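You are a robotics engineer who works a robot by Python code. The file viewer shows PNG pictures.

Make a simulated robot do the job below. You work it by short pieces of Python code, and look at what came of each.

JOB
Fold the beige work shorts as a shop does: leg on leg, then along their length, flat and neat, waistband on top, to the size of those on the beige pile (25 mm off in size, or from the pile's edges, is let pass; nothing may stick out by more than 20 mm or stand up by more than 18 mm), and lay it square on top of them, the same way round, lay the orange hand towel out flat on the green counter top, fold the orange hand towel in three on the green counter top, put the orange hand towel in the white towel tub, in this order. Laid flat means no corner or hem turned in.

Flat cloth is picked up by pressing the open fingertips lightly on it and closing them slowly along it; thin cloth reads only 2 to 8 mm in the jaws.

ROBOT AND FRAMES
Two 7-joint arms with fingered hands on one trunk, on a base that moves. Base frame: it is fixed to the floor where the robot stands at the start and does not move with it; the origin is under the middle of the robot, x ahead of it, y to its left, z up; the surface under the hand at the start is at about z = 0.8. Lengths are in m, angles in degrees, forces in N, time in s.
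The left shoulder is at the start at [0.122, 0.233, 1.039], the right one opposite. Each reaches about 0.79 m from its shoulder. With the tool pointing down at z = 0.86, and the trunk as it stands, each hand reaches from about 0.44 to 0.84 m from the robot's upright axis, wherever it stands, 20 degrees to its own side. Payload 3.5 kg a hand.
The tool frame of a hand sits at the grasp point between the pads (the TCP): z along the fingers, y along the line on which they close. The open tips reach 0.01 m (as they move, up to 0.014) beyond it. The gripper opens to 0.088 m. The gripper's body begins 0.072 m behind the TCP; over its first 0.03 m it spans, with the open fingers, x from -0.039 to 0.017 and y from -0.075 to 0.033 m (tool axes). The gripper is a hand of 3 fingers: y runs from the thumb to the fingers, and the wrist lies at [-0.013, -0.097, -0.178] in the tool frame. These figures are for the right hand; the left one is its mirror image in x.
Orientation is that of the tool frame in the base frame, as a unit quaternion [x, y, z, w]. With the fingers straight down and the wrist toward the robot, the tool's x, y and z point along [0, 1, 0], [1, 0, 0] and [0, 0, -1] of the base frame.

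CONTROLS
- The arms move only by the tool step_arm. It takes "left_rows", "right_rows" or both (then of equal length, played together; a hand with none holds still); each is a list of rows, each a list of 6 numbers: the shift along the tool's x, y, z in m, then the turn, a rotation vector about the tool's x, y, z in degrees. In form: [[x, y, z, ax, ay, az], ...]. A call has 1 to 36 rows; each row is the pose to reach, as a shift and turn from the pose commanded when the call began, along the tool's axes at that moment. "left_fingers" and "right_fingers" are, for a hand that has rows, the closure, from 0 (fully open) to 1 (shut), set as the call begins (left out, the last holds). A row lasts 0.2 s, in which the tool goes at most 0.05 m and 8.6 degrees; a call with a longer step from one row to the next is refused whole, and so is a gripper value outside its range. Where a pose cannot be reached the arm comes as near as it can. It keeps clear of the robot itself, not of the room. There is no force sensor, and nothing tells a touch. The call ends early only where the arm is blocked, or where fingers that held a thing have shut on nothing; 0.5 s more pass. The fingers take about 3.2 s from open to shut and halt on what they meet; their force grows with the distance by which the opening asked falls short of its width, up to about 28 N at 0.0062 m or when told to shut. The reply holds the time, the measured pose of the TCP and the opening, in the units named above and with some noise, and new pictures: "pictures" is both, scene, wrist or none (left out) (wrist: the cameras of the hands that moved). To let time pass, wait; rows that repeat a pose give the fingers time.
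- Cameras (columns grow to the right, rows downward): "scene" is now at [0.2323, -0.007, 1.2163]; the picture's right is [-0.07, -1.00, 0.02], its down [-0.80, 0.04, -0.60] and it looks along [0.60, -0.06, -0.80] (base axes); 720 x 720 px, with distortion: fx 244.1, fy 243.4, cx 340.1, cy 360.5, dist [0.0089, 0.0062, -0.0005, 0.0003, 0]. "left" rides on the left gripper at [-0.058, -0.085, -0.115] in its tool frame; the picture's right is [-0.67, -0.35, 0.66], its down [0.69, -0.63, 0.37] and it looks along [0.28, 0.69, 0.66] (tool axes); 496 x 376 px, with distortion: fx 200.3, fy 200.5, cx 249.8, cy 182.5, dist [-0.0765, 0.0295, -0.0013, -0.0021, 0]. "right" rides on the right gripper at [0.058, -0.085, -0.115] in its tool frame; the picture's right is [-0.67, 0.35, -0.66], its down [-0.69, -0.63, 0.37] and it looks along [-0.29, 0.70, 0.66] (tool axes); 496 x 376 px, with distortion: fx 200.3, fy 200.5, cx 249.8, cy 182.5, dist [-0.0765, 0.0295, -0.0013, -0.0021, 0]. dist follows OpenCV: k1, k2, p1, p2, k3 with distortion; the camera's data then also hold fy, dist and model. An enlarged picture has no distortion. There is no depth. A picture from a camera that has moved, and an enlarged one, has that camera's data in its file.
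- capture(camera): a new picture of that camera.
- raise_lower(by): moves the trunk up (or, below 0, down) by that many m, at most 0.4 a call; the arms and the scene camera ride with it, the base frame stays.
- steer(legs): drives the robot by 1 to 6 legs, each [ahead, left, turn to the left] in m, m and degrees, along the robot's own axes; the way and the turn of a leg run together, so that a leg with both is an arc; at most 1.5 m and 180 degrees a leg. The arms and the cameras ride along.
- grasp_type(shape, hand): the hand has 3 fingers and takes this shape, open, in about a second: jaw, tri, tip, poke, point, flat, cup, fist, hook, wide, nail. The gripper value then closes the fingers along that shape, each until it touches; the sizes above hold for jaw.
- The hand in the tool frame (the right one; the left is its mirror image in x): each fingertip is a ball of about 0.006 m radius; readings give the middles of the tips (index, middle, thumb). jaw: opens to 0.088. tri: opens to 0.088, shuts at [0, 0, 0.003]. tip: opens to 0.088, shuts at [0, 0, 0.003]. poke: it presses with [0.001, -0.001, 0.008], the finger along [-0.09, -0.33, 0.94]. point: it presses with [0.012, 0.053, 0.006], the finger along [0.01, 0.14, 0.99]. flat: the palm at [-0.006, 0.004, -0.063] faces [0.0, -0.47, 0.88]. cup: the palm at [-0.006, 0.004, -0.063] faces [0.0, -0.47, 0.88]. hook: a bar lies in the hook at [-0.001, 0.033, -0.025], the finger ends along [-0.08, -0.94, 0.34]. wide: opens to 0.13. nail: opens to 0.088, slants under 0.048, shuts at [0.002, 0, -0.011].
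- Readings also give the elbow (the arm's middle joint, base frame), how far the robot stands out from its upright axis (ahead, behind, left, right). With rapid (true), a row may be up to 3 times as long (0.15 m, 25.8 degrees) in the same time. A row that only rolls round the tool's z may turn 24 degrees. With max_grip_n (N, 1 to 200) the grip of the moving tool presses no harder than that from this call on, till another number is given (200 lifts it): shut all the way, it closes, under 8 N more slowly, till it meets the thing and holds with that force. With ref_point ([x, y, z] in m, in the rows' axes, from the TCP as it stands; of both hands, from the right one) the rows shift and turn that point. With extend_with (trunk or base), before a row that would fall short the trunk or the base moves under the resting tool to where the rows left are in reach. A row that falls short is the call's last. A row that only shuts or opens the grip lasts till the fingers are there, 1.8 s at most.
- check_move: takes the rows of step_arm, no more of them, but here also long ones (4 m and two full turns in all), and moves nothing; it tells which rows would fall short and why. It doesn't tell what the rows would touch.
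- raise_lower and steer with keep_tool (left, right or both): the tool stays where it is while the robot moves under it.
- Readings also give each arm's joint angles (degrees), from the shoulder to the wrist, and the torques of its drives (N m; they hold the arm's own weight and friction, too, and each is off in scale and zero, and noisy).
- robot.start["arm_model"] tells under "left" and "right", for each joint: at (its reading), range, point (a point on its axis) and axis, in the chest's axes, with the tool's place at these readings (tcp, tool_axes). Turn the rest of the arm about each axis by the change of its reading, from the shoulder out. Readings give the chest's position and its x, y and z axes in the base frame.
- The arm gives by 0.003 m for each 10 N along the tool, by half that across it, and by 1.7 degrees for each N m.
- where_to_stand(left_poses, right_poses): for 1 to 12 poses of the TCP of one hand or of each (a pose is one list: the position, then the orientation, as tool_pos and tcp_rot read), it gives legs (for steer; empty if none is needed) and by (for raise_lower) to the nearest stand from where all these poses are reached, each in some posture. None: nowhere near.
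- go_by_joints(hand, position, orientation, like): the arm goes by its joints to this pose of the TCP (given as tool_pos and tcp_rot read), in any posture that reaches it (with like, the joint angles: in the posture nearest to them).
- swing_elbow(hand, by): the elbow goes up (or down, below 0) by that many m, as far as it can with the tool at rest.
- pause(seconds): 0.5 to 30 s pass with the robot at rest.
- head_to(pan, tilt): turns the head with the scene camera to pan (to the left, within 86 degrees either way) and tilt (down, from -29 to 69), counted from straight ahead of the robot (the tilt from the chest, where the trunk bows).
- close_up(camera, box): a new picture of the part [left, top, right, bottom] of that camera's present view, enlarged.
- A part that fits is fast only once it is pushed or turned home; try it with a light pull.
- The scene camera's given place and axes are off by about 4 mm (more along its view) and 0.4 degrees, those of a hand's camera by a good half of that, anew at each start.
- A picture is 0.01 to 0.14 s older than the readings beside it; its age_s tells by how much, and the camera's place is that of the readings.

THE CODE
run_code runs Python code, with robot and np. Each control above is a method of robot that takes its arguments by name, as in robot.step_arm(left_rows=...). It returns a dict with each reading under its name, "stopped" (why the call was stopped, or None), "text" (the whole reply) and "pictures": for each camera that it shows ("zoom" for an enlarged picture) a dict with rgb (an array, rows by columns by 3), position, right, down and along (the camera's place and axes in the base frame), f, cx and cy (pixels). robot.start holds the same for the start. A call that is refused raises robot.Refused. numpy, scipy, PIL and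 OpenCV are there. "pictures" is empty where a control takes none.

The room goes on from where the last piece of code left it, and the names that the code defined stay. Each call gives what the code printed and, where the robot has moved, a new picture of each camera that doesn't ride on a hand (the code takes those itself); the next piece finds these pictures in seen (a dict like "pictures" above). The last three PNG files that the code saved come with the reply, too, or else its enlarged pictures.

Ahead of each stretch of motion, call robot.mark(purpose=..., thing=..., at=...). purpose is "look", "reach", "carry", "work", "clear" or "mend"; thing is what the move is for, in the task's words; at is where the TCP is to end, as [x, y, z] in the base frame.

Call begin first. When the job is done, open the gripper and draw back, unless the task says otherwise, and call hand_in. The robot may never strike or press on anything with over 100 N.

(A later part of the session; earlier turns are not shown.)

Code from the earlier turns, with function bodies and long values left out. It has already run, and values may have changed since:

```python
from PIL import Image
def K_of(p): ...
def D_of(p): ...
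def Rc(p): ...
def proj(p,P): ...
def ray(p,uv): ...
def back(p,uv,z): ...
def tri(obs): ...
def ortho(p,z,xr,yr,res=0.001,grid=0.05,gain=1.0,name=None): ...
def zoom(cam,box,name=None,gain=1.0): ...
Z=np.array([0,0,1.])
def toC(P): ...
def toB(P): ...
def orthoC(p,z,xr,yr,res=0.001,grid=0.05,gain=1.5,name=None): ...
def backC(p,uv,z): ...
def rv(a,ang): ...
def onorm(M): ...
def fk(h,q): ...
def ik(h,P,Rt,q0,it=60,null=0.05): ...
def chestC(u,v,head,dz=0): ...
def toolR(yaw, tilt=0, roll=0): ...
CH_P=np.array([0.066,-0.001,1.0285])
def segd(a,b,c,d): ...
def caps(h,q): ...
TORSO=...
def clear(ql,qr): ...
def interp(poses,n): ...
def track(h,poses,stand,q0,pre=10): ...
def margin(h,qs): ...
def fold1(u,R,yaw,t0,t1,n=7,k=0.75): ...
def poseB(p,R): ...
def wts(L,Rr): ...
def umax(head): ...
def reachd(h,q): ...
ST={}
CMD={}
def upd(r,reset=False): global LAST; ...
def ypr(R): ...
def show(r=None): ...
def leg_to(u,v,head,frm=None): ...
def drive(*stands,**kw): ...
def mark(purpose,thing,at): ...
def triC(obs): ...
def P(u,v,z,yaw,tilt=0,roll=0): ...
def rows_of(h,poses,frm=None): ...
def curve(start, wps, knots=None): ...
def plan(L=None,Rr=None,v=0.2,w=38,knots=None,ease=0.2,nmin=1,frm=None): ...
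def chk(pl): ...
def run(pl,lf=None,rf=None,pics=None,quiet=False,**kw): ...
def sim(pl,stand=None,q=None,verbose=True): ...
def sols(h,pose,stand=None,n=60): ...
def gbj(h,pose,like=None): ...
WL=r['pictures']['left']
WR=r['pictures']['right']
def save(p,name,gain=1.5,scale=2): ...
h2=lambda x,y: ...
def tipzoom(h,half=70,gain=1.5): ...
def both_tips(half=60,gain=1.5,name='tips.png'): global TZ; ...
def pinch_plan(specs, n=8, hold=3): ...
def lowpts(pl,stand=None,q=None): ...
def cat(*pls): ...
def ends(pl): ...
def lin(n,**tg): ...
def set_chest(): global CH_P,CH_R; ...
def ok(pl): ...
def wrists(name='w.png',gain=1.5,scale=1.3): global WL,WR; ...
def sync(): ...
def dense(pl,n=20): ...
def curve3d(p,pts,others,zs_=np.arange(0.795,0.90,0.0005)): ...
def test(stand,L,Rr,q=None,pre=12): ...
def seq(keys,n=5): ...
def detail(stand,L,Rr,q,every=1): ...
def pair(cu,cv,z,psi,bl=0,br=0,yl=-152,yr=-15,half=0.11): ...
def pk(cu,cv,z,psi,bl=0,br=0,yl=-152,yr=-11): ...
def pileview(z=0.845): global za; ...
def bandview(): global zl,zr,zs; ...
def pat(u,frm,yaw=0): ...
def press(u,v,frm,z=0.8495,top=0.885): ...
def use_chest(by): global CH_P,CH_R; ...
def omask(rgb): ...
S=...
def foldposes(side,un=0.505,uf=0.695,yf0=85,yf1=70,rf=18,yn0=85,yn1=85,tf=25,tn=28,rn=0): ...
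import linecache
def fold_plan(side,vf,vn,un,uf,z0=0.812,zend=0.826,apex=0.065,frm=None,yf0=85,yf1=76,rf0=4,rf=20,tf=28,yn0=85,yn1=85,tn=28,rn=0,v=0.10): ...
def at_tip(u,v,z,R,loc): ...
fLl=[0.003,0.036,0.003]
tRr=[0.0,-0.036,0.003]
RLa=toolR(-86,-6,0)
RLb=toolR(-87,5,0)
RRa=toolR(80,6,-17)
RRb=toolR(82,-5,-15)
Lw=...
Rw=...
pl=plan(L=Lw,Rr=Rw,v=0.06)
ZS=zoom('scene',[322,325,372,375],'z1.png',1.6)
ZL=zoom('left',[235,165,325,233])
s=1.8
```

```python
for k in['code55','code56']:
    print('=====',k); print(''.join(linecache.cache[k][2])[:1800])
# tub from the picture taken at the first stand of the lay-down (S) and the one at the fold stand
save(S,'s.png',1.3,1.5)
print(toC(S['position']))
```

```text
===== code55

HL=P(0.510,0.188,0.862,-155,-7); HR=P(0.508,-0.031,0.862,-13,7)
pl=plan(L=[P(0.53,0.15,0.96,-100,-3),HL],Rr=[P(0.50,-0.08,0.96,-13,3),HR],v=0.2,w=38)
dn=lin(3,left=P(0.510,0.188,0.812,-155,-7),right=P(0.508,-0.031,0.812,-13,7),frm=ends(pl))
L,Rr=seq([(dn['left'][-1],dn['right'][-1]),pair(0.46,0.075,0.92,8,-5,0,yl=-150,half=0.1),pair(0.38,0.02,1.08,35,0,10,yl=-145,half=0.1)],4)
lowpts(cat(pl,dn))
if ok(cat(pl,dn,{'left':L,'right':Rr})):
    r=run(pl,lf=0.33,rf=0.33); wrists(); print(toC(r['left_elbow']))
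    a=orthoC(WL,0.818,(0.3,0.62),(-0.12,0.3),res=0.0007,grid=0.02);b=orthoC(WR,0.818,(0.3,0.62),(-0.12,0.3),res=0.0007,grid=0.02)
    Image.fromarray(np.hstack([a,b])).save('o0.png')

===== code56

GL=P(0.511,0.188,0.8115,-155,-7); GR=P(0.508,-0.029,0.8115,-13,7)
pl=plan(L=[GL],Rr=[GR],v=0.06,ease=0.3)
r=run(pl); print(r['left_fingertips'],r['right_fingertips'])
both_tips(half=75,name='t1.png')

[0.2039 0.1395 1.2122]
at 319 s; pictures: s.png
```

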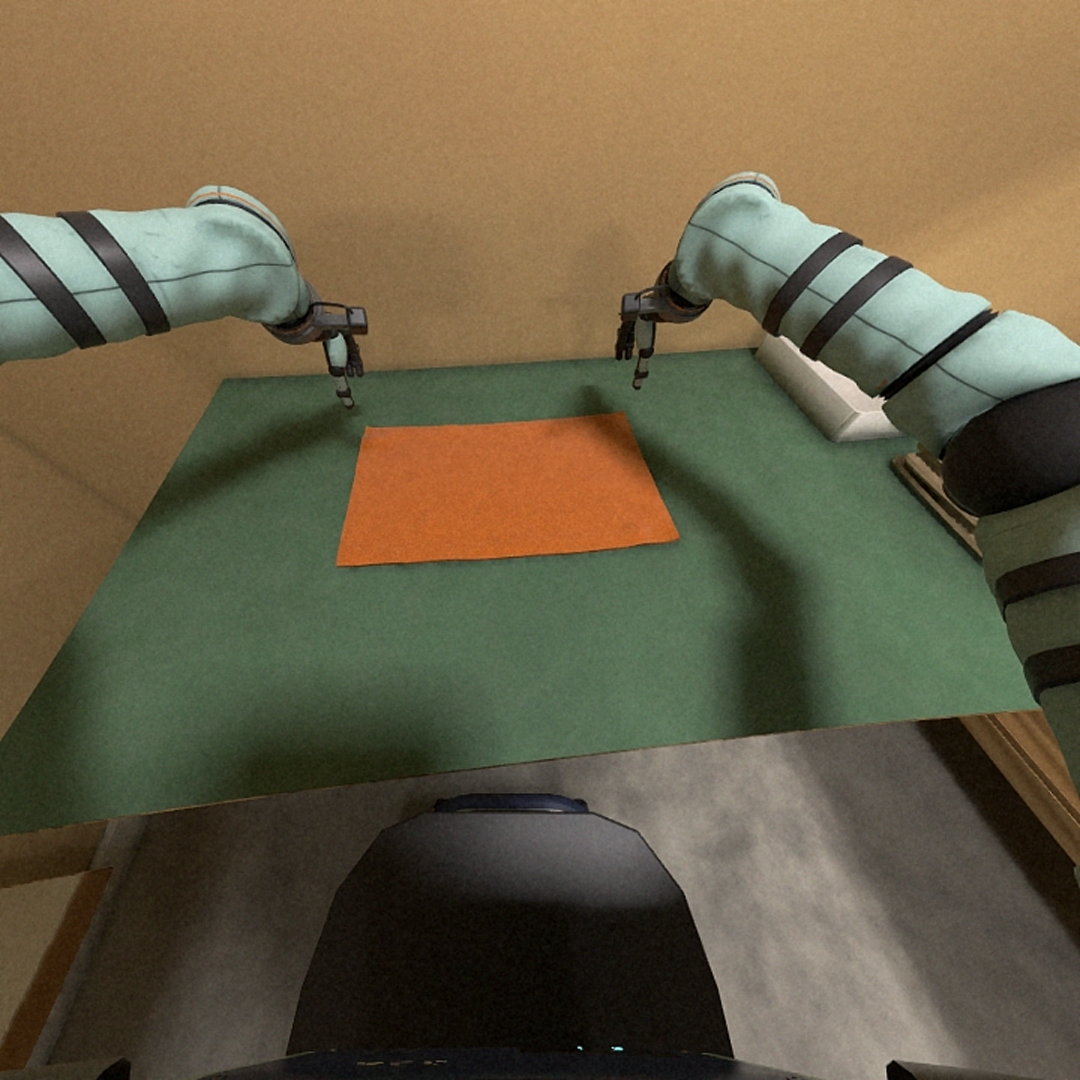

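```python
def ham(cu,cv,z,psi,half,tl=-5,tr=5,rl=0,rr=0,dyl=0,dyr=0):
    # psi: heading of the packet's axis (left/near hand -> right/far hand)
    d=np.array([np.cos(np.radians(psi)),np.sin(np.radians(psi))])*half
    return P(cu-d[0],cv-d[1],z,psi+dyl,tl,rl),P(cu+d[0],cv+d[1],z,psi+dyr,tr,rr)
use_chest(0)
st0=ST['base']; Qn={h:ST['q'+h] for h in('left','right')}
def seq2(hs): return [h[0] for h in hs],[h[1] for h in hs]
L,R=seq2([ham(0.597,0.115,0.85,-5,0.125,-7,7),ham(0.597,0.115,0.812,-5,0.125,-7,7),ham(0.597,0.115,0.81,-5,0.103,-15,17)])
s,q=test(st0,L,R,q=Qn); print(s,{h:np.degrees(q[h]).round(0) for h in q})
for psi,cu,cv in[(-35,0.58,0.13),(-45,0.58,0.15),(-55,0.58,0.17),(-70,0.58,0.17)]:
    L,R=seq2([ham(0.595,0.115,0.88,-10,0.10,-12,12),ham(cu,cv,0.98,psi,0.098,-10,10)])
    s,q2=test(st0,L,R,q=q); print(psi,s,{h:np.degrees(q2[h]).round(0) for h in q})
    if psi==-45: q45=q2
for by in(-0.04,-0.08,-0.11):
    use_chest(by); print('by',by,CH_P.round(3))
    for st in[(-0.022,-0.47,0),(-0.022,-0.50,0),(-0.022,-0.47,-5)]:
        for roll in(10,20):
            L,R=seq2([ham(0.70,-0.60,0.97,-80,0.098,-8,8,roll,roll),ham(0.74,-0.617,0.93,-90,0.1,-5,5,roll,roll),ham(0.74,-0.617,0.845,-90,0.108,-3,3,roll,roll)])
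            s,q2=test(st,L,R,q=q45); print(st,roll,s,{h:np.degrees(q2[h]).round(0).tolist() for h in q})
```

```text
eL0.000 m27(j4) eR0.000 m48(j4) c0.11,0.13 elb[0.34 0.42 1.04][ 0.45 -0.1   1.03] {'left': array([105.,  33., -90., 115.,  59., -94., 129.]), 'right': array([103.,  34., -80.,  50., 103., -87.,  82.])}
-35 eL0.000 m27(j4) eR0.000 m40(j7) c0.10,0.13 elb[0.28 0.52 1.1 ][ 0.43 -0.13  1.14] {'left': array([108.,  58., -66., 113.,  95., -68.,  60.]), 'right': array([ 120.,   45.,  -83.,   67.,  122., -120.,  132.])}
-45 eL0.000 m27(j4) eR0.000 m26(j7) c0.10,0.13 elb[0.26 0.55 1.1 ][ 0.43 -0.12  1.14] {'left': array([106.,  63., -66., 108., 107., -60.,  34.]), 'right': array([ 123.,   43.,  -87.,   66.,  128., -124.,  146.])}
-55 eL0.000 m27(j4) eR0.000 m14(j7) c0.10,0.13 elb[0.25 0.55 1.09][ 0.43 -0.1   1.16] {'left': array([105.,  65., -67., 100., 124., -60.,   8.]), 'right': array([ 126.,   40.,  -92.,   64.,  136., -128.,  158.])}
-70 eL0.000 m21(j5) eR0.000 m8(j7) c0.10,0.13 elb[0.28 0.53 1.08][ 0.4  -0.08  1.21] {'left': array([103.,  58., -64.,  83., 143., -73., -17.]), 'right': array([ 140.,   38., -119.,   67.,  153., -115.,  164.])}
by -0.04 [0.088 0.    0.979]
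(-0.022, -0.47, 0) 10 eL0.034 m18(j5) eR0.000 m18(j7) c0.09,0.17 elb[ 0.42 -0.3   1.  ][ 0.42 -0.73  1.03] {'left': [115.0, 19.0, -74.0, 21.0, 146.0, -76.0, -52.0], 'right': [118.0, 36.0, -98.0, 36.0, 116.0, -113.0, 154.0]}
(-0.022, -0.47, 0) 20 eL0.010 m12(j4) eR0.000 m5(j7) c0.08,0.17 elb[ 0.42 -0.32  0.99][ 0.41 -0.77  1.05] {'left': [112.0, 13.0, -41.0, 14.0, 112.0, -77.0, -58.0], 'right': [120.0, 44.0, -102.0, 56.0, 109.0, -104.0, 167.0]}
(-0.022, -0.5, 0) 10 eL0.031 m11(j5) eR0.002 m9(j4) c0.09,0.17 elb[ 0.42 -0.32  1.  ][ 0.43 -0.73  1.02] {'left': [114.0, 19.0, -70.0, 17.0, 145.0, -81.0, -53.0], 'right': [117.0, 31.0, -93.0, 32.0, 114.0, -116.0, 156.0]}
(-0.022, -0.5, 0) 20 eL0.002 m9(j4) eR0.000 m3(j7) c0.08,0.16 elb[ 0.43 -0.3   0.97][ 0.42 -0.77  1.05] {'left': [107.0, 21.0, -45.0, 29.0, 114.0, -78.0, -51.0], 'right': [121.0, 40.0, -103.0, 53.0, 112.0, -105.0, 169.0]}
(-0.022, -0.47, -5) 10 eL0.019 m6(j4) eR0.019 m7(j4) c0.09,0.16 elb[ 0.44 -0.33  1.  ][ 0.4  -0.67  1.  ] {'left': [113.0, 18.0, -48.0, 8.0, 126.0, -88.0, -52.0], 'right': [117.0, 17.0, -86.0, 9.0, 102.0, -109.0, 140.0]}
(-0.022, -0.47, -5) 20 eL0.000 m33(j4) eR0.000 m11(j7) c0.08,0.19 elb[ 0.45 -0.26  0.97][ 0.4  -0.75  1.03] {'left': [103.0, 30.0, -51.0, 43.0, 115.0, -74.0, -43.0], 'right': [119.0, 32.0, -97.0, 42.0, 107.0, -104.0, 161.0]}
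by -0.08 [0.112 0.    0.927]
(-0.022, -0.47, 0) 10 eL0.029 m11(j5) eR0.000 m11(j7) c0.09,0.15 elb[ 0.44 -0.3   0.97][ 0.43 -0.75  1.02] {'left': [124.0, 20.0, -67.0, 20.0, 142.0, -86.0, -44.0], 'right': [131.0, 44.0, -104.0, 49.0, 125.0, -118.0, 161.0]}
(-0.022, -0.47, 0) 20 eL0.000 m18(j4) eR0.000 m3(j7) c0.08,0.14 elb[ 0.45 -0.26  0.94][ 0.42 -0.77  1.05] {'left': [115.0, 25.0, -48.0, 40.0, 115.0, -81.0, -38.0], 'right': [138.0, 49.0, -115.0, 64.0, 120.0, -104.0, 169.0]}
(-0.022, -0.5, 0) 10 eL0.025 m2(j4) eR0.000 m8(j7) c0.09,0.12 elb[ 0.44 -0.34  0.97][ 0.44 -0.76  1.02] {'left': [123.0, 18.0, -51.0, 11.0, 131.0, -94.0, -47.0], 'right': [132.0, 40.0, -105.0, 47.0, 127.0, -120.0, 164.0]}
(-0.022, -0.5, 0) 20 eL0.000 m29(j4) eR0.000 m3(j7) c0.08,0.18 elb[ 0.45 -0.26  0.94][ 0.42 -0.78  1.06] {'left': [113.0, 30.0, -49.0, 45.0, 117.0, -82.0, -37.0], 'right': [141.0, 44.0, -120.0, 62.0, 125.0, -102.0, 169.0]}
(-0.022, -0.47, -5) 10 eL0.005 m9(j4) eR0.009 m5(j4) c0.08,0.12 elb[ 0.47 -0.28  0.94][ 0.42 -0.66  0.98] {'left': [114.0, 29.0, -43.0, 34.0, 121.0, -93.0, -33.0], 'right': [127.0, 18.0, -81.0, 7.0, 102.0, -119.0, 141.0]}
(-0.022, -0.47, -5) 20 eL0.000 m42(j4) eR0.000 m5(j7) c0.08,0.17 elb[ 0.47 -0.24  0.93][ 0.41 -0.77  1.02] {'left': [110.0, 37.0, -50.0, 54.0, 115.0, -79.0, -31.0], 'right': [131.0, 40.0, -101.0, 54.0, 115.0, -111.0, 167.0]}
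by -0.11 [0.133 0.    0.886]
(-0.022, -0.47, 0) 10 eL0.026 m9(j5) eR0.000 m7(j7) c0.09,0.13 elb[ 0.46 -0.31  0.95][ 0.44 -0.76  1.01] {'left': [132.0, 20.0, -62.0, 17.0, 140.0, -94.0, -39.0], 'right': [143.0, 49.0, -108.0, 55.0, 131.0, -123.0, 165.0]}
(-0.022, -0.47, 0) 20 eL0.000 m26(j4) eR0.000 m3(j7) c0.08,0.13 elb[ 0.47 -0.25  0.91][ 0.42 -0.78  1.04] {'left': [121.0, 30.0, -48.0, 48.0, 115.0, -85.0, -29.0], 'right': [150.0, 52.0, -121.0, 69.0, 125.0, -106.0, 169.0]}
(-0.022, -0.5, 0) 10 eL0.016 m22(j5) eR0.000 m5(j7) c0.09,0.14 elb[ 0.47 -0.29  0.94][ 0.44 -0.77  1.01] {'left': [128.0, 29.0, -59.0, 30.0, 137.0, -94.0, -34.0], 'right': [143.0, 44.0, -109.0, 53.0, 134.0, -124.0, 167.0]}
(-0.022, -0.5, 0) 20 eL0.000 m34(j4) eR0.000 m3(j7) c0.08,0.15 elb[ 0.47 -0.25  0.91][ 0.42 -0.78  1.05] {'left': [119.0, 34.0, -47.0, 52.0, 117.0, -86.0, -29.0], 'right': [154.0, 46.0, -128.0, 67.0, 131.0, -102.0, 169.0]}
(-0.022, -0.47, -5) 10 eL0.001 m9(j4) eR0.005 m8(j7) c0.08,0.10 elb[ 0.49 -0.27  0.91][ 0.44 -0.75  0.98] {'left': [119.0, 33.0, -40.0, 43.0, 121.0, -99.0, -23.0], 'right': [136.0, 37.0, -92.0, 42.0, 123.0, -131.0, 164.0]}
(-0.022, -0.47, -5) 20 eL0.000 m41(j5) eR0.000 m2(j7) c0.08,0.15 elb[ 0.49 -0.23  0.9 ][ 0.42 -0.78  1.01] {'left': [117.0, 41.0, -49.0, 60.0, 116.0, -85.0, -24.0], 'right': [142.0, 44.0, -104.0, 60.0, 121.0, -115.0, 170.0]}
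at 319 s; pictures: none, as the robot has not moved
```

```python
use_chest(0)
L,R=seq2([ham(0.597,0.115,0.85,-5,0.125,-7,7,dyl=8,dyr=13),ham(0.597,0.115,0.812,-5,0.125,-7,7,dyl=8,dyr=13),ham(0.597,0.115,0.81,-5,0.103,-15,17,dyl=8,dyr=13)])
s,q=test(st0,L,R,q=Qn); print(s,{h:np.degrees(q[h]).round(0) for h in q})
L,R=seq2([ham(0.595,0.115,0.88,-10,0.10,-12,12,dyl=8,dyr=13),ham(0.58,0.13,0.97,-55,0.098,-10,8,5,5,dyl=12,dyr=24)])
s,q45=test(st0,L,R,q=q); print(s,{h:np.degrees(q45[h]).round(0) for h in q})
for by in(0,-0.04):
    use_chest(by); print('by',by,CH_P.round(3))
    for st in[(-0.022,-0.47,0),(-0.022,-0.50,0),(-0.022,-0.49,-3)]:
        for roll in(10,18):
            kw=dict(dyl=15,dyr=27)
            L,R=seq2([ham(0.70,-0.60,0.97,-80,0.098,-8,6,roll,roll,**kw),ham(0.742,-0.617,0.93,-90,0.1,-5,3,roll,roll,**kw),ham(0.742,-0.617,0.845,-90,0.108,-3,0,roll,roll,**kw),ham(0.742,-0.617,0.90,-90,0.14,-3,0,roll,roll,**kw)])
            s,q2=test(st,L,R,q=q45); print(st,roll,s,{h:np.degrees(q2[h]).round(0).tolist() for h in q})
```

```text
eL0.000 m29(j4) eR0.000 m48(j4) c0.12,0.12 elb[0.35 0.4  1.05][ 0.45 -0.1   1.03] {'left': array([ 109.,   30.,  -93.,  113.,   67., -101.,  141.]), 'right': array([102.,  35., -78.,  50., 104., -83.,  67.])}
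eL0.000 m29(j4) eR0.000 m36(j7) c0.09,0.13 elb[0.27 0.53 1.09][ 0.42 -0.19  1.14] {'left': array([107.,  59., -68., 109.,  97., -62.,  41.]), 'right': array([ 119.,   56.,  -83.,   86.,  116., -112.,  136.])}
by 0 [0.066 0.    1.028]
(-0.022, -0.47, 0) 10 eL0.033 m16(j4) eR0.000 m42(j7) c0.08,0.19 elb[ 0.4  -0.29  1.05][ 0.39 -0.79  1.07] {'left': [110.0, 18.0, -73.0, 18.0, 138.0, -70.0, -42.0], 'right': [108.0, 46.0, -85.0, 50.0, 94.0, -96.0, 125.0]}
(-0.022, -0.47, 0) 18 eL0.011 m4(j4) eR0.000 m34(j7) c0.09,0.17 elb[ 0.39 -0.32  1.06][ 0.38 -0.82  1.07] {'left': [110.0, 12.0, -46.0, 9.0, 110.0, -71.0, -48.0], 'right': [106.0, 52.0, -83.0, 61.0, 88.0, -91.0, 133.0]}
(-0.022, -0.5, 0) 10 eL0.026 m13(j4) eR0.000 m40(j7) c0.08,0.20 elb[ 0.4  -0.29  1.05][ 0.4  -0.8   1.08] {'left': [109.0, 24.0, -74.0, 24.0, 139.0, -70.0, -42.0], 'right': [109.0, 43.0, -86.0, 49.0, 95.0, -98.0, 128.0]}
(-0.022, -0.5, 0) 18 eL0.001 m9(j4) eR0.000 m31(j7) c0.08,0.18 elb[ 0.41 -0.29  1.03][ 0.38 -0.84  1.08] {'left': [103.0, 22.0, -47.0, 29.0, 107.0, -73.0, -39.0], 'right': [107.0, 49.0, -84.0, 60.0, 89.0, -92.0, 136.0]}
(-0.022, -0.49, -3) 10 eL0.012 m2(j4) eR0.000 m29(j4) c0.08,0.19 elb[ 0.41 -0.32  1.05][ 0.39 -0.78  1.07] {'left': [108.0, 19.0, -47.0, 11.0, 118.0, -80.0, -43.0], 'right': [110.0, 36.0, -84.0, 41.0, 93.0, -96.0, 123.0]}
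(-0.022, -0.49, -3) 18 eL0.000 m30(j4) eR0.000 m35(j7) c0.08,0.22 elb[ 0.42 -0.26  1.03][ 0.38 -0.82  1.07] {'left': [101.0, 30.0, -55.0, 39.0, 111.0, -69.0, -33.0], 'right': [108.0, 44.0, -83.0, 54.0, 88.0, -91.0, 132.0]}
by -0.04 [0.088 0.    0.979]
(-0.022, -0.47, 0) 10 eL0.014 m5(j4) eR0.000 m36(j7) c0.08,0.15 elb[ 0.42 -0.31  1.03][ 0.4  -0.81  1.05] {'left': [118.0, 16.0, -45.0, 11.0, 115.0, -84.0, -37.0], 'right': [117.0, 53.0, -85.0, 58.0, 99.0, -104.0, 130.0]}
(-0.022, -0.47, 0) 18 eL0.000 m23(j4) eR0.000 m30(j7) c0.08,0.17 elb[ 0.43 -0.25  1.  ][ 0.39 -0.84  1.05] {'left': [112.0, 26.0, -53.0, 38.0, 110.0, -75.0, -27.0], 'right': [115.0, 59.0, -83.0, 68.0, 94.0, -98.0, 136.0]}
(-0.022, -0.5, 0) 10 eL0.009 m12(j4) eR0.000 m34(j7) c0.08,0.17 elb[ 0.42 -0.31  1.02][ 0.41 -0.82  1.06] {'left': [115.0, 21.0, -42.0, 19.0, 113.0, -87.0, -34.0], 'right': [119.0, 50.0, -87.0, 58.0, 101.0, -106.0, 133.0]}
(-0.022, -0.5, 0) 18 eL0.000 m33(j4) eR0.000 m27(j7) c0.08,0.20 elb[ 0.43 -0.25  1.  ][ 0.39 -0.85  1.05] {'left': [110.0, 31.0, -53.0, 43.0, 112.0, -76.0, -27.0], 'right': [117.0, 55.0, -85.0, 68.0, 95.0, -100.0, 139.0]}
(-0.022, -0.49, -3) 10 eL0.000 m19(j4) eR0.000 m38(j7) c0.08,0.19 elb[ 0.44 -0.27  1.01][ 0.4  -0.81  1.05] {'left': [110.0, 31.0, -50.0, 35.0, 118.0, -84.0, -26.0], 'right': [119.0, 44.0, -85.0, 51.0, 99.0, -104.0, 129.0]}
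(-0.022, -0.49, -3) 18 eL0.000 m41(j4) eR0.000 m30(j7) c0.08,0.22 elb[ 0.44 -0.24  1.  ][ 0.39 -0.84  1.05] {'left': [108.0, 37.0, -55.0, 50.0, 111.0, -75.0, -23.0], 'right': [117.0, 50.0, -83.0, 63.0, 94.0, -98.0, 136.0]}
at 319 s; pictures: none, as the robot has not moved
```

```python
tLl=[0.0005,-0.036,0.003]
Ra=toolR(-25,-20,0); Rb=toolR(-12,-24,0)
HR=P(0.718,0.112,0.875,8,7,0)
p1=plan(L=[at_tip(0.447,0.185,0.862,Ra,tLl),at_tip(0.455,0.172,0.826,Rb,tLl)],Rr=[P(0.712,0.14,0.882,25,4,-4),HR],v=0.14,knots=[0,0.72,1])
p2=plan(L=[at_tip(0.473,0.173,0.8225,Rb,tLl),at_tip(0.4745,0.19,0.8255,Rb,tLl),at_tip(0.474,0.212,0.829,Rb,tLl),at_tip(0.462,0.22,0.85,Rb,tLl)],Rr=[HR,HR,HR,HR],v=0.045,frm=ends(p1))
pl=cat(p1,p2); lowpts(pl)
if ok(pl):
    mark('mend','orange hand towel: brush the kinked corner out',pl['left'][-1][0])
    r=run(pl); print(toC(LAST['left_elbow']),toC(LAST['right_elbow']))
    wrists(); ZS=zoom('scene',[310,260,440,390],'z1.png',1.5)
```

```text
left err 0.000 margin [68. 66. 72. 14. 29. 70. 60.] end [ 85.  53. -66. 130.  48. -88. 103.]
   right err 0.000 margin [ 62.  56.  68.  47.  52.  80. 100.] end [105.  39. -73.  57.  95. -84.  72.]
   clear [0.078 0.139] end [0.149 0.156]
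    left [[0.27, 0.54, 0.99], [0.34, 0.26, 0.99], [0.33, 0.26, 0.99], [0.44, 0.23, 0.94], [0.49, 0.21, 0.87], [0.36, 0.18, 0.94]]
    right [[0.44, -0.12, 1.05], [0.64, 0.09, 1.07], [0.64, 0.09, 1.07], [0.71, 0.1, 0.96], [0.71, 0.11, 0.88], [0.64, 0.16, 1.0]]
26 rows ['every row is in reach']
t 324.4 stopped None base [-0.023  0.079 11.7  ] trunk [-0.118, 0.336]
  left [0.4919 0.2147 0.8668] [-11.9, -24.0, -0.1] w 0.0597 err [-1.   1.8 -0.6] q [91.5, 55.9, -75.1, 130.1, 46.5, -83.7, 108.8] tq [10.94, 3.89, 5.44, 0.75, -0.35, -0.09, -0.03]
  right [0.7174 0.1133 0.8753] [7.8, 6.9, -0.2] w 0.0568 err [-0.6  1.3  0.3] q [112.3, 39.7, -90.1, 56.9, 104.1, -74.6, 70.6] tq [22.15, 4.46, 3.93, -1.08, -0.13, 0.23, -0.01]
[0.2661 0.5374 1.021 ] [ 0.4392 -0.115   1.088 ]
at 324 s; pictures: scene, w.png, z1.png
```

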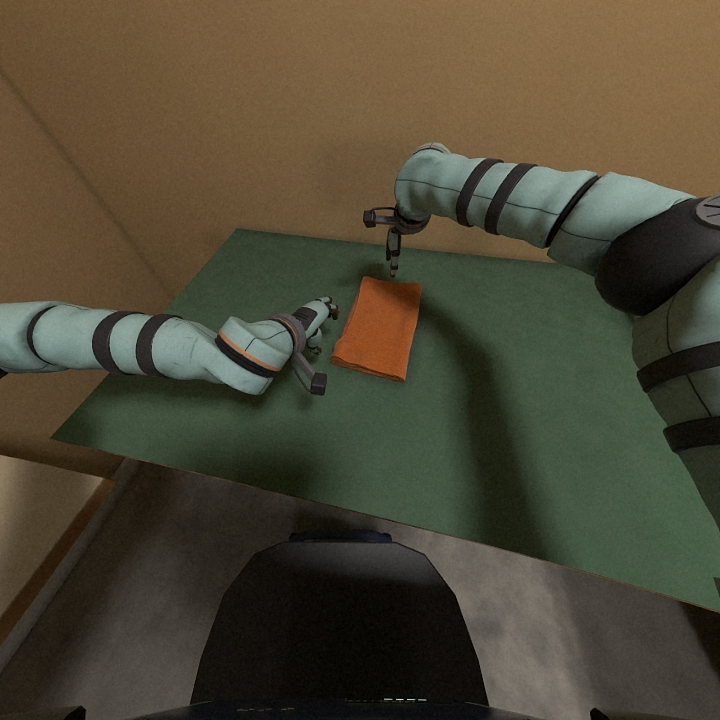

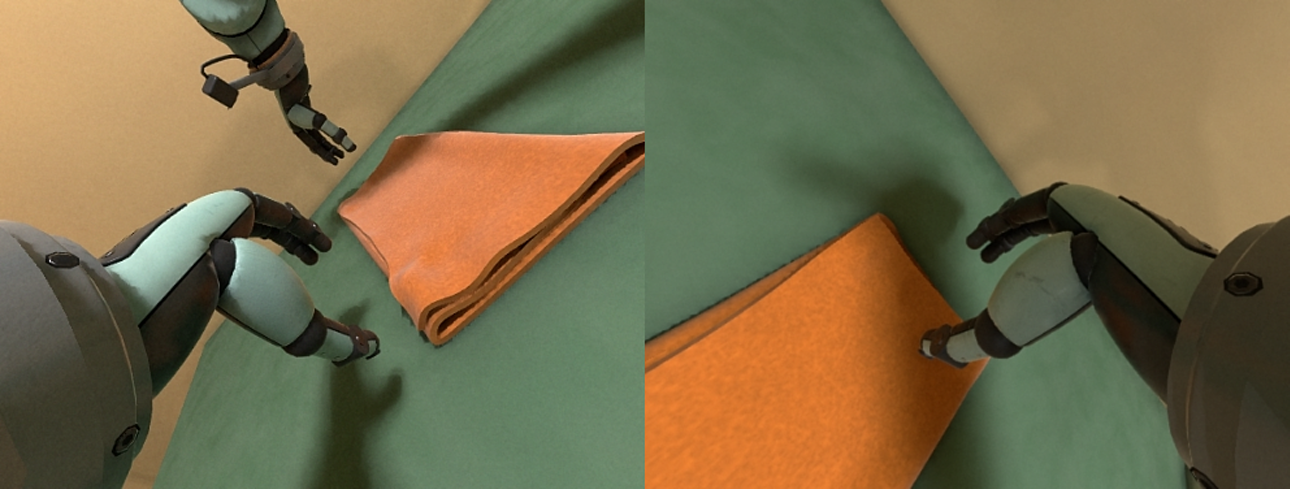

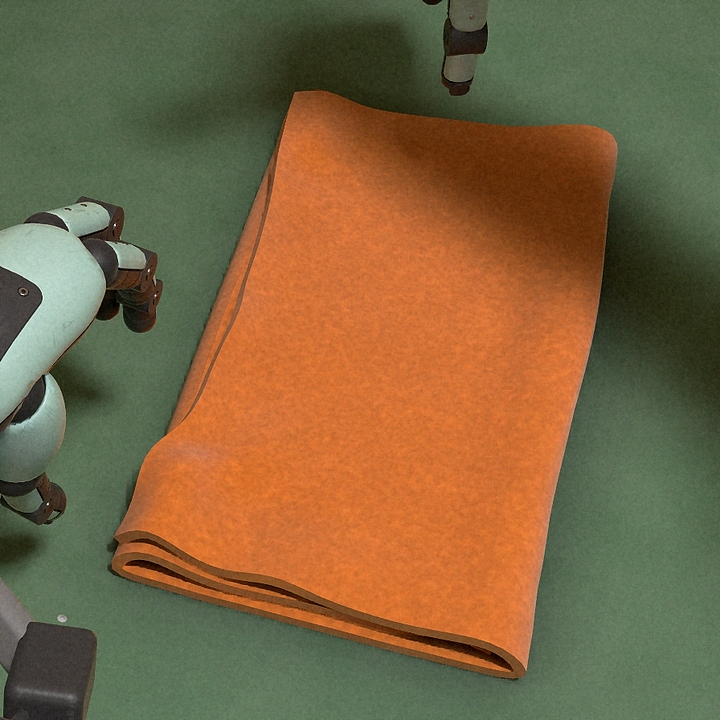

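```python
a=orthoC(ZS,0.802,(0.42,0.80),(0.0,0.24),res=0.0005,grid=0.02)
b=orthoC(WL,0.802,(0.42,0.80),(0.0,0.24),res=0.0005,grid=0.02)
c=orthoC(WR,0.813,(0.42,0.80),(0.0,0.24),res=0.0005,grid=0.02)
Image.fromarray(np.hstack([a,b,c])).save('o.png')
ZL=zoom('left',[305,90,496,275]); save(ZL,'z2.png',1.3,1.7)
ZN=zoom('scene',[325,330,415,400],'z1.png',1.5)
```

```text
at 324 s; pictures: o.png, z2.png, z1.png
```

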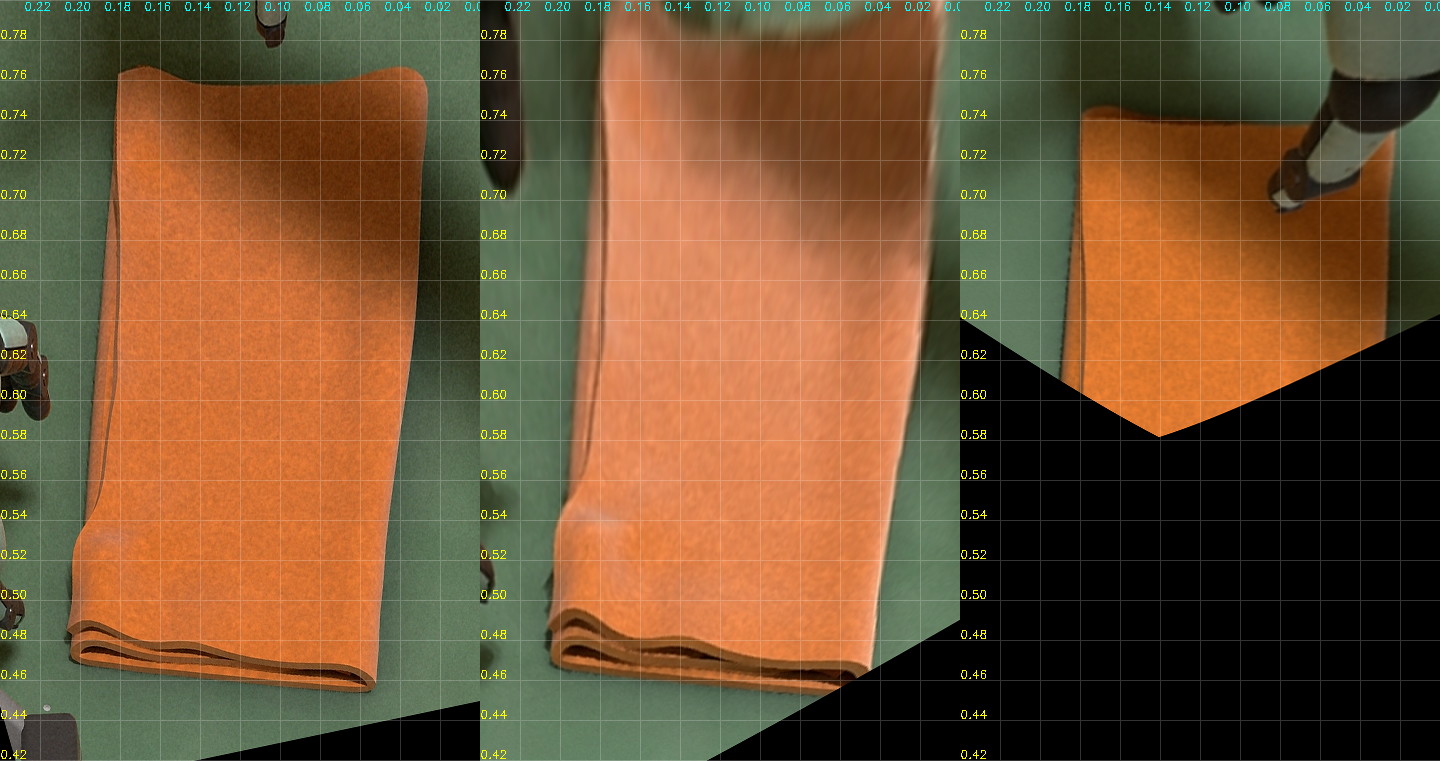

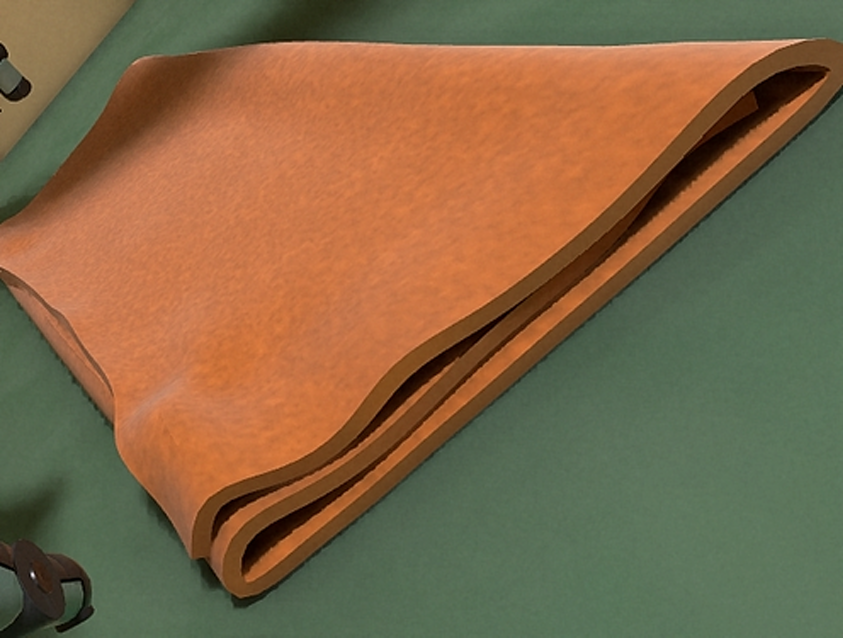

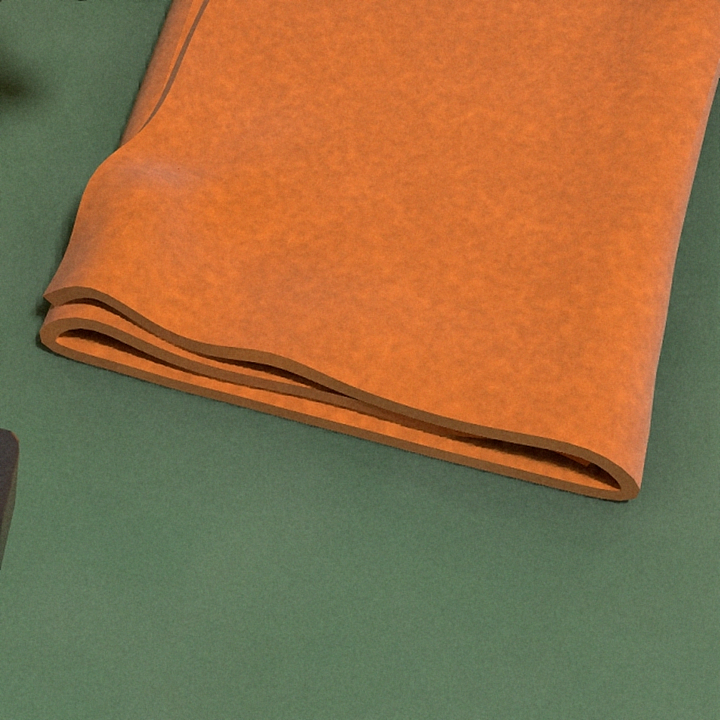

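```python
use_chest(0)
Qn={h:ST['q'+h] for h in('left','right')}
def gposes(yl,yr,ul=0.512,ur=0.688):
    L=[P(ul,0.070,0.87,yl,-9),P(ul,0.070,0.8135,yl,-9),P(ul+0.019*np.cos(np.radians(yl)),0.088,0.8115,yl,-18),P(ul,0.08,0.90,yl,-18)]
    R=[P(ur,0.052,0.87,yr,-9),P(ur,0.052,0.8135,yr,-9),P(ur,0.071,0.8115,yr,-18),P(ur,0.063,0.90,yr,-18)]
    return L,R
for st in[(-0.025,-0.15,25),(-0.025,-0.22,25),(-0.025,-0.22,30),(-0.025,-0.28,30),(-0.025,-0.28,35),(-0.025,-0.33,35),(-0.025,-0.33,40)]:
    for yl,yr in[(60,80),(70,86)]:
        L,R=gposes(yl,yr); s,q=test(st,L,R,q=Qn); print(st,yl,yr,s,{h:np.degrees(q[h]).round(0).tolist() for h in q})
```

```text
(-0.025, -0.15, 25) 60 80 eL0.000 m2(j7) eR0.000 m46(j5) c0.05,0.15 elb[0.27 0.18 1.14][ 0.49 -0.3   1.  ] {'left': [128.0, 22.0, -99.0, 88.0, 110.0, -123.0, 168.0], 'right': [88.0, 46.0, -49.0, 60.0, 117.0, -60.0, -17.0]}
(-0.025, -0.15, 25) 70 86 eL0.000 m2(j7) eR0.000 m41(j5) c0.04,0.10 elb[0.26 0.12 1.17][ 0.49 -0.28  0.99] {'left': [140.0, 13.0, -116.0, 79.0, 124.0, -110.0, 167.0], 'right': [89.0, 42.0, -44.0, 53.0, 122.0, -68.0, -25.0]}
(-0.025, -0.22, 25) 60 80 eL0.000 m7(j7) eR0.000 m27(j4) c0.05,0.19 elb[0.25 0.18 1.1 ][ 0.47 -0.29  1.  ] {'left': [116.0, 33.0, -88.0, 93.0, 101.0, -131.0, 165.0], 'right': [95.0, 31.0, -47.0, 41.0, 114.0, -61.0, -21.0]}
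(-0.025, -0.22, 25) 70 86 eL0.000 m2(j7) eR0.003 m9(j4) c0.04,0.16 elb[0.26 0.13 1.15][ 0.46 -0.26  1.01] {'left': [130.0, 26.0, -107.0, 86.0, 113.0, -118.0, 168.0], 'right': [96.0, 24.0, -31.0, 29.0, 110.0, -73.0, -31.0]}
(-0.025, -0.22, 30) 60 80 eL0.000 m13(j7) eR0.000 m44(j4) c0.05,0.18 elb[0.24 0.17 1.08][ 0.5  -0.31  1.  ] {'left': [114.0, 25.0, -83.0, 86.0, 96.0, -132.0, 159.0], 'right': [90.0, 43.0, -50.0, 54.0, 114.0, -58.0, -15.0]}
(-0.025, -0.22, 30) 70 86 eL0.000 m5(j7) eR0.000 m37(j4) c0.04,0.17 elb[0.25 0.14 1.1 ][ 0.49 -0.29  1.  ] {'left': [121.0, 20.0, -93.0, 78.0, 108.0, -131.0, 167.0], 'right': [91.0, 39.0, -45.0, 46.0, 119.0, -66.0, -25.0]}
(-0.025, -0.28, 30) 60 80 eL0.000 m22(j7) eR0.007 m5(j4) c0.05,0.21 elb[0.22 0.15 1.05][ 0.44 -0.24  1.05] {'left': [107.0, 32.0, -77.0, 88.0, 88.0, -130.0, 150.0], 'right': [105.0, 19.0, -31.0, 7.0, 107.0, -65.0, -38.0]}
(-0.025, -0.28, 30) 70 86 eL0.000 m11(j7) eR0.016 m9(j4) c0.02,0.21 elb[0.23 0.13 1.08][ 0.45 -0.25  1.04] {'left': [113.0, 28.0, -85.0, 81.0, 99.0, -133.0, 161.0], 'right': [104.0, 22.0, -53.0, 11.0, 133.0, -67.0, -41.0]}
(-0.025, -0.28, 35) 60 80 eL0.000 m28(j7) eR0.000 m36(j4) c0.05,0.20 elb[0.2  0.14 1.04][ 0.5  -0.31  1.  ] {'left': [107.0, 24.0, -74.0, 81.0, 82.0, -127.0, 144.0], 'right': [92.0, 41.0, -50.0, 47.0, 112.0, -57.0, -15.0]}
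(-0.025, -0.28, 35) 70 86 eL0.000 m17(j7) eR0.000 m25(j4) c0.04,0.19 elb[0.22 0.11 1.06][ 0.49 -0.29  1.01] {'left': [111.0, 19.0, -79.0, 73.0, 92.0, -133.0, 155.0], 'right': [93.0, 37.0, -44.0, 38.0, 118.0, -65.0, -26.0]}
(-0.025, -0.33, 35) 60 80 eL0.000 m37(j7) eR0.014 m13(j4) c0.04,0.23 elb[0.19 0.11 1.03][ 0.45 -0.27  1.03] {'left': [104.0, 29.0, -72.0, 81.0, 76.0, -121.0, 135.0], 'right': [102.0, 24.0, -44.0, 15.0, 114.0, -60.0, -31.0]}
(-0.025, -0.33, 35) 70 86 eL0.000 m26(j7) eR0.022 m17(j4) c0.02,0.22 elb[0.2  0.09 1.04][ 0.47 -0.28  1.03] {'left': [107.0, 24.0, -75.0, 73.0, 84.0, -129.0, 146.0], 'right': [102.0, 29.0, -61.0, 21.0, 134.0, -59.0, -36.0]}
(-0.025, -0.33, 40) 60 80 eL0.000 m39(j2) eR0.000 m26(j4) c0.05,0.21 elb[0.17 0.09 1.03][ 0.5  -0.31  1.01] {'left': [105.0, 20.0, -71.0, 73.0, 72.0, -116.0, 129.0], 'right': [93.0, 41.0, -50.0, 41.0, 112.0, -56.0, -16.0]}
(-0.025, -0.33, 40) 70 86 eL0.000 m33(j7) eR0.006 m4(j4) c0.04,0.19 elb[0.19 0.07 1.03][ 0.46 -0.24  1.05] {'left': [108.0, 15.0, -72.0, 64.0, 77.0, -124.0, 139.0], 'right': [103.0, 27.0, -27.0, 6.0, 109.0, -70.0, -41.0]}
at 324 s; pictures: none, as the robot has not moved
```

```python
import re
ks=[k for k in linecache.cache if k.startswith('code')]
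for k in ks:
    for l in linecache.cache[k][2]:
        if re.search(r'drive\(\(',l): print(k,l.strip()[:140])
print(TORSO)
print([l for l in LAST['text'].split('\n') if 'stands' in l])
r=robot.capture(camera='scene'); Sc=r['pictures']['scene']
print(backC(Sc,[(341,529)],0.8),backC(Sc,[(341,543)],0.8),backC(Sc,[(262,548)],0.8),backC(Sc,[(425,555)],0.8))
```

```text
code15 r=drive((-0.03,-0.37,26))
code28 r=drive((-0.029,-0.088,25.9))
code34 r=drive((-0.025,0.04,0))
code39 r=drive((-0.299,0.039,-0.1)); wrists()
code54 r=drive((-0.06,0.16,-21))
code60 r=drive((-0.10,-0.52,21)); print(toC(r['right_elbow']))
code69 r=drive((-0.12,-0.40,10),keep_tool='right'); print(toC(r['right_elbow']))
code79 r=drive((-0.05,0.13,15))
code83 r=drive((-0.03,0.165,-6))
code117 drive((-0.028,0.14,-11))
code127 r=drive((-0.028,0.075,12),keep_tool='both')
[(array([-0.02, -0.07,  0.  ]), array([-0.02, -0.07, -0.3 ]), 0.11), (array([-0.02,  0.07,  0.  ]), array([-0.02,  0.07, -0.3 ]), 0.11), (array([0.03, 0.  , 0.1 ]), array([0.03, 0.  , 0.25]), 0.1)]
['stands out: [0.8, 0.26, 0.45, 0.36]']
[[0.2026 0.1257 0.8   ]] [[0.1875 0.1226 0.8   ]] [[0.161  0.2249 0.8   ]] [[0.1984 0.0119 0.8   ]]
at 324 s; pictures: none, as the robot has not moved
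```

```python
st1=(-0.03,-0.255,35)
def ride(pose,a,b):
    Rz=rv(Z,np.radians(b[2]-a[2])); return (np.array([b[0],b[1],0])+Rz@(pose[0]-np.array([a[0],a[1],0])),Rz@pose[1])
frm={h:ride(CMD[h],ST['base'],st1) for h in('left','right')}; print({h:frm[h][0].round(3) for h in frm})
HL=P(0.510,0.070,0.858,66,-9); HR=P(0.686,0.053,0.858,85,-9)
pa=plan(L=[P(0.46,0.065,0.875,40,-15),HL],Rr=[P(0.67,0.055,0.872,60,-2),HR],frm=frm,v=0.16)
q=sim(pa,stand=st1,q=Qn)
pb=plan(L=[P(0.510,0.070,0.8135,66,-9),P(0.518,0.087,0.8115,66,-18),P(0.52,0.11,0.90,66,-12),P(0.53,0.09,0.99,55,-8)],Rr=[P(0.686,0.053,0.8135,85,-9),P(0.688,0.072,0.8115,85,-18),P(0.688,0.095,0.90,85,-12),P(0.685,0.03,0.99,72,-8)],frm=ends(pa))
q=sim(pb,stand=st1,q=q)
mark('reach','orange hand towel: outer crease of the packet',HR[0])
r=drive(st1)
pa=plan(L=[P(0.46,0.065,0.875,40,-15),HL],Rr=[P(0.67,0.055,0.872,60,-2),HR],v=0.16); lowpts(pa)
if not r['stopped'] and ok(pa):
    run(pa,lf=0.44,rf=0.44); wrists(); print(toC(LAST['left_elbow']),toC(LAST['right_elbow']))
    oL=orthoC(WL,0.811,(0.42,0.80),(-0.02,0.22),res=0.0005,grid=0.02); oR=orthoC(WR,0.811,(0.42,0.80),(-0.02,0.22),res=0.0005,grid=0.02)
    Image.fromarray(np.hstack([oL,oR])).save('o.png')
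```

```text
{'left': array([0.391, 0.072, 0.867]), 'right': array([0.637, 0.068, 0.875])}
   left err 0.000 margin [62. 40. 70. 15. 73. 39. 23.] end [ 108.   17.  -77.   71.   91. -125.  149.]
   right err 0.000 margin [ 59.  64.  58.  40.  44.  90. 103.] end [ 92.  41. -55.  42. 120. -66. -22.]
   clear [0.048 0.153] end [0.048 0.195]
   left err 0.000 margin [51. 37. 64. 64. 69. 41. 22.] end [ 119.   23.  -71.   66.   95. -118.  124.]
   right err 0.000 margin [ 69.  53.  94.  18.  45.  87. 139.] end [101.  50. -50.  54. 110. -77.  10.]
   clear [0.032 0.177] end [0.032 0.177]
t 327.2 stopped None base [-0.032 -0.254 34.9  ] trunk [-0.119, 0.336]
  left [0.3878 0.0753 0.8669] [11.3, -23.9, -0.0] w 0.0597 err [0. 0. 0.] q [91.6, 55.9, -75.0, 130.1, 46.6, -83.7, 108.8] tq [10.92, 4.09, 4.85, 0.68, -0.34, -0.17, 0.03]
  right [0.6354 0.0711 0.875 ] [31.1, 6.9, -0.1] w 0.0568 err [0. 0. 0.] q [112.2, 39.7, -90.1, 56.8, 104.1, -74.5, 70.5] tq [22.15, 4.76, 3.96, -1.08, -0.15, 0.23, -0.01]
   left err 0.000 margin [62. 39. 71. 15. 74. 39. 25.] end [ 108.   16.  -76.   69.   90. -124.  147.]
   right err 0.000 margin [ 59.  63.  58.  37.  43.  90. 104.] end [ 93.  41. -54.  39. 121. -67. -23.]
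   clear [0.048 0.154] end [0.048 0.193]
    left [[0.21, 0.13, 1.04], [0.45, -0.04, 1.02], [0.45, -0.04, 1.02], [0.49, 0.04, 0.94], [0.51, 0.07, 0.86], [0.52, -0.05, 0.96]]
    right [[0.48, -0.28, 1.01], [0.69, -0.07, 1.02], [0.69, -0.07, 1.02], [0.69, 0.02, 0.94], [0.68, 0.05, 0.86], [0.62, -0.05, 0.96]]
10 rows ['every row is in reach']
t 330.2 stopped None base [-0.032 -0.254 34.9  ] trunk [-0.119, 0.336]
  left [0.5105 0.0703 0.8588] [65.9, -9.0, -0.0] w 0.0496 err [0.5 0.3 0.8] q [106.9, 15.8, -75.3, 69.7, 88.9, -125.4, 147.4] tq [14.36, 4.29, 4.78, 0.23, -0.34, -0.25, 0.01]
  right [0.6863 0.0527 0.8584] [85.0, -9.0, 0.0] w 0.0469 err [ 0.3 -0.3  0.4] q [94.0, 41.7, -58.6, 40.2, 124.3, -64.7, -23.6] tq [22.56, 5.84, 3.42, 0.99, 0.17, 0.51, 0.0]
[0.2091 0.1258 1.033 ] [ 0.4859 -0.2826  1.015 ]
at 330 s; pictures: scene, w.png, o.png
```

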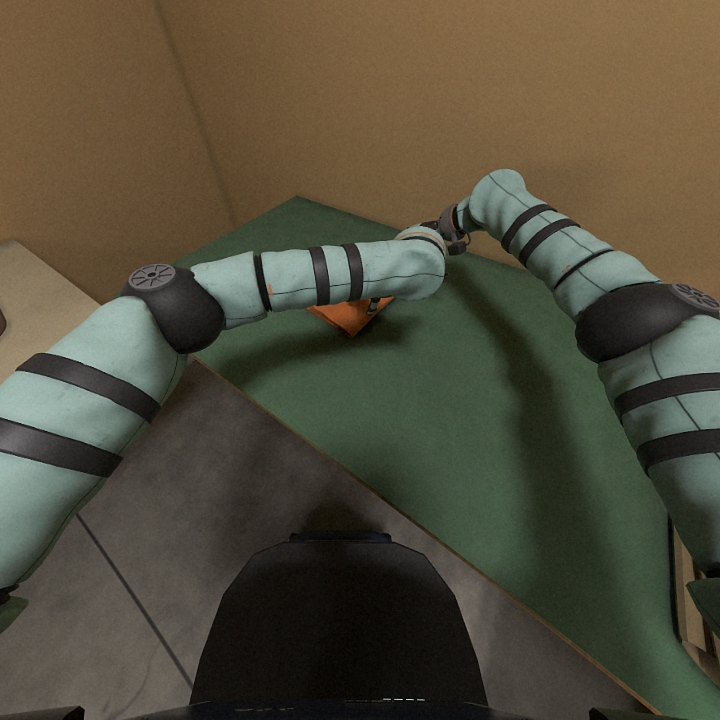

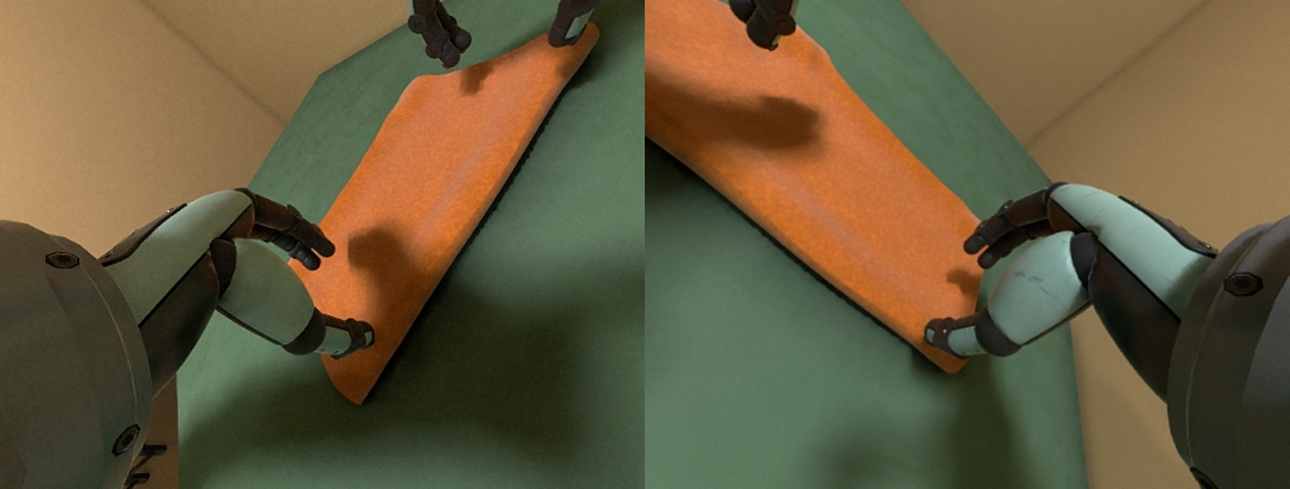

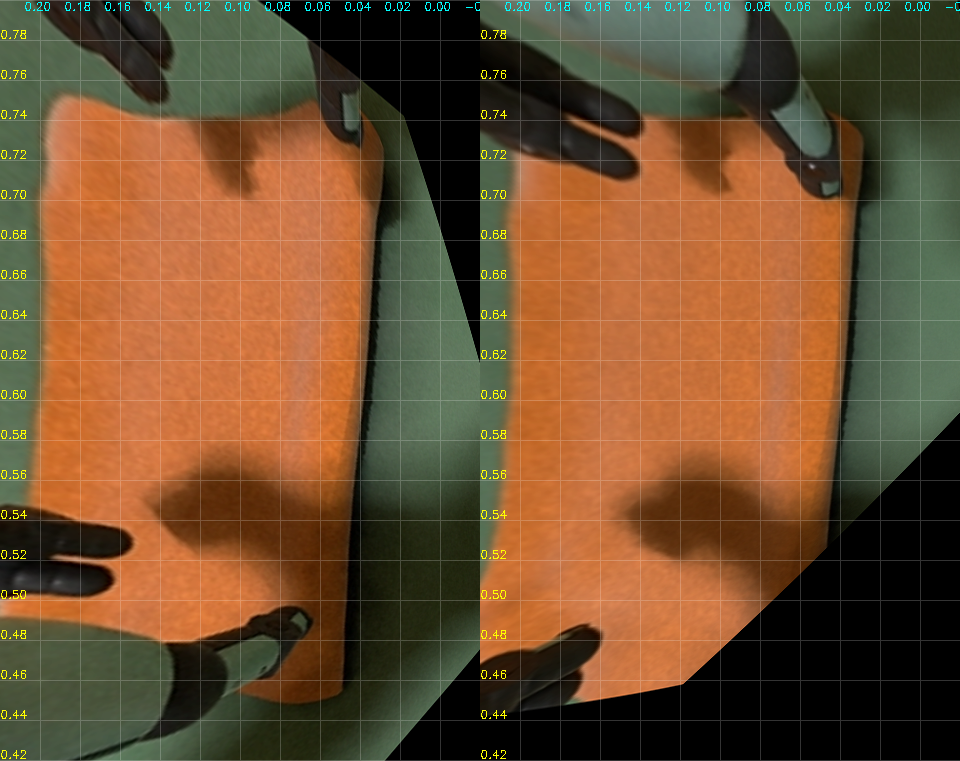

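```python
GL=P(0.508,0.0675,0.8135,66,-9); GR=P(0.686,0.0525,0.8135,85,-9)
pl=plan(L=[GL],Rr=[GR],v=0.06,ease=0.3)
yL=toolR(66)[:,1]; yR=toolR(85)[:,1]
eL=(GL[0]+0.019*yL+np.array([0,0,-0.002]),toolR(66,-18)); eR=(GR[0]+0.019*yR+np.array([0,0,-0.002]),toolR(85,-18))
p2=lin(8,left=eL,right=eR,frm=ends(pl)); p2={h:ps+[ps[-1]]*3 for h,ps in p2.items()}
if ok(cat(pl,p2)):
    r=run(pl); both_tips(70,1.4,'t0.png')
    for h in('left','right'):
        p,R=ST[h]; print(h,(p+np.array(LAST[h+'_fingertips'])@R.T).round(4).tolist())
    r=run(p2,lf=1,rf=1); print(r['left_fingertips'],r['right_fingertips'])
    both_tips(70,1.4,'t1.png'); wrists()
```

```text
17 rows ['every row is in reach']
t 331.9 stopped None base [-0.032 -0.254 34.9  ] trunk [-0.119, 0.336]
  left [0.5085 0.0672 0.8152] [65.9, -9.0, -0.0] w 0.0498 err [ 0.5 -0.3  1.7] q [102.9, 13.9, -77.5, 68.7, 83.7, -121.4, 147.5] tq [13.43, 2.9, 4.54, 0.07, 0.06, 0.03, -0.02]
  right [0.6862 0.0518 0.8147] [85.0, -9.1, -0.1] w 0.0481 err [ 0.2 -0.7  1.2] q [90.1, 39.2, -57.1, 37.7, 122.9, -61.4, -28.6] tq [20.64, 4.83, 2.64, 1.08, 0.06, 0.05, -0.03]
left [[0.5257, 0.0929, 0.8172], [0.5135, 0.0989, 0.8165], [0.496, 0.0398, 0.8075]]
right [[0.6837, 0.083, 0.8169], [0.6984, 0.0805, 0.8167], [0.6842, 0.0212, 0.8075]]
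t 334.6 stopped None base [-0.032 -0.253 34.9  ] trunk [-0.119, 0.336]
  left [0.5159 0.0837 0.816 ] [66.0, -18.0, -0.2] w 0.0036 err [ 0.1 -1.1  4.5] q [102.8, 12.9, -81.3, 67.8, 76.9, -121.8, 149.6] tq [9.98, 3.35, 2.58, -0.48, 0.79, 0.23, -0.16]
  right [0.6862 0.0716 0.8162] [85.0, -18.3, 0.1] w 0.0029 err [-1.4  0.2  4.7] q [86.7, 37.5, -51.1, 37.1, 124.8, -54.8, -37.7] tq [15.6, 6.16, 1.21, 0.51, -0.43, -0.57, -0.11]
[[-0.004, 0.0026, 0.0031], [0.0091, 0.0051, 0.0029], [-0.001, -0.0129, 0.0024]] [[0.0046, 0.0027, 0.0036], [-0.0103, 0.0038, 0.0024], [-0.0001, -0.0138, 0.0026]]
at 335 s; pictures: scene, t0.png, t1.png, w.png
```

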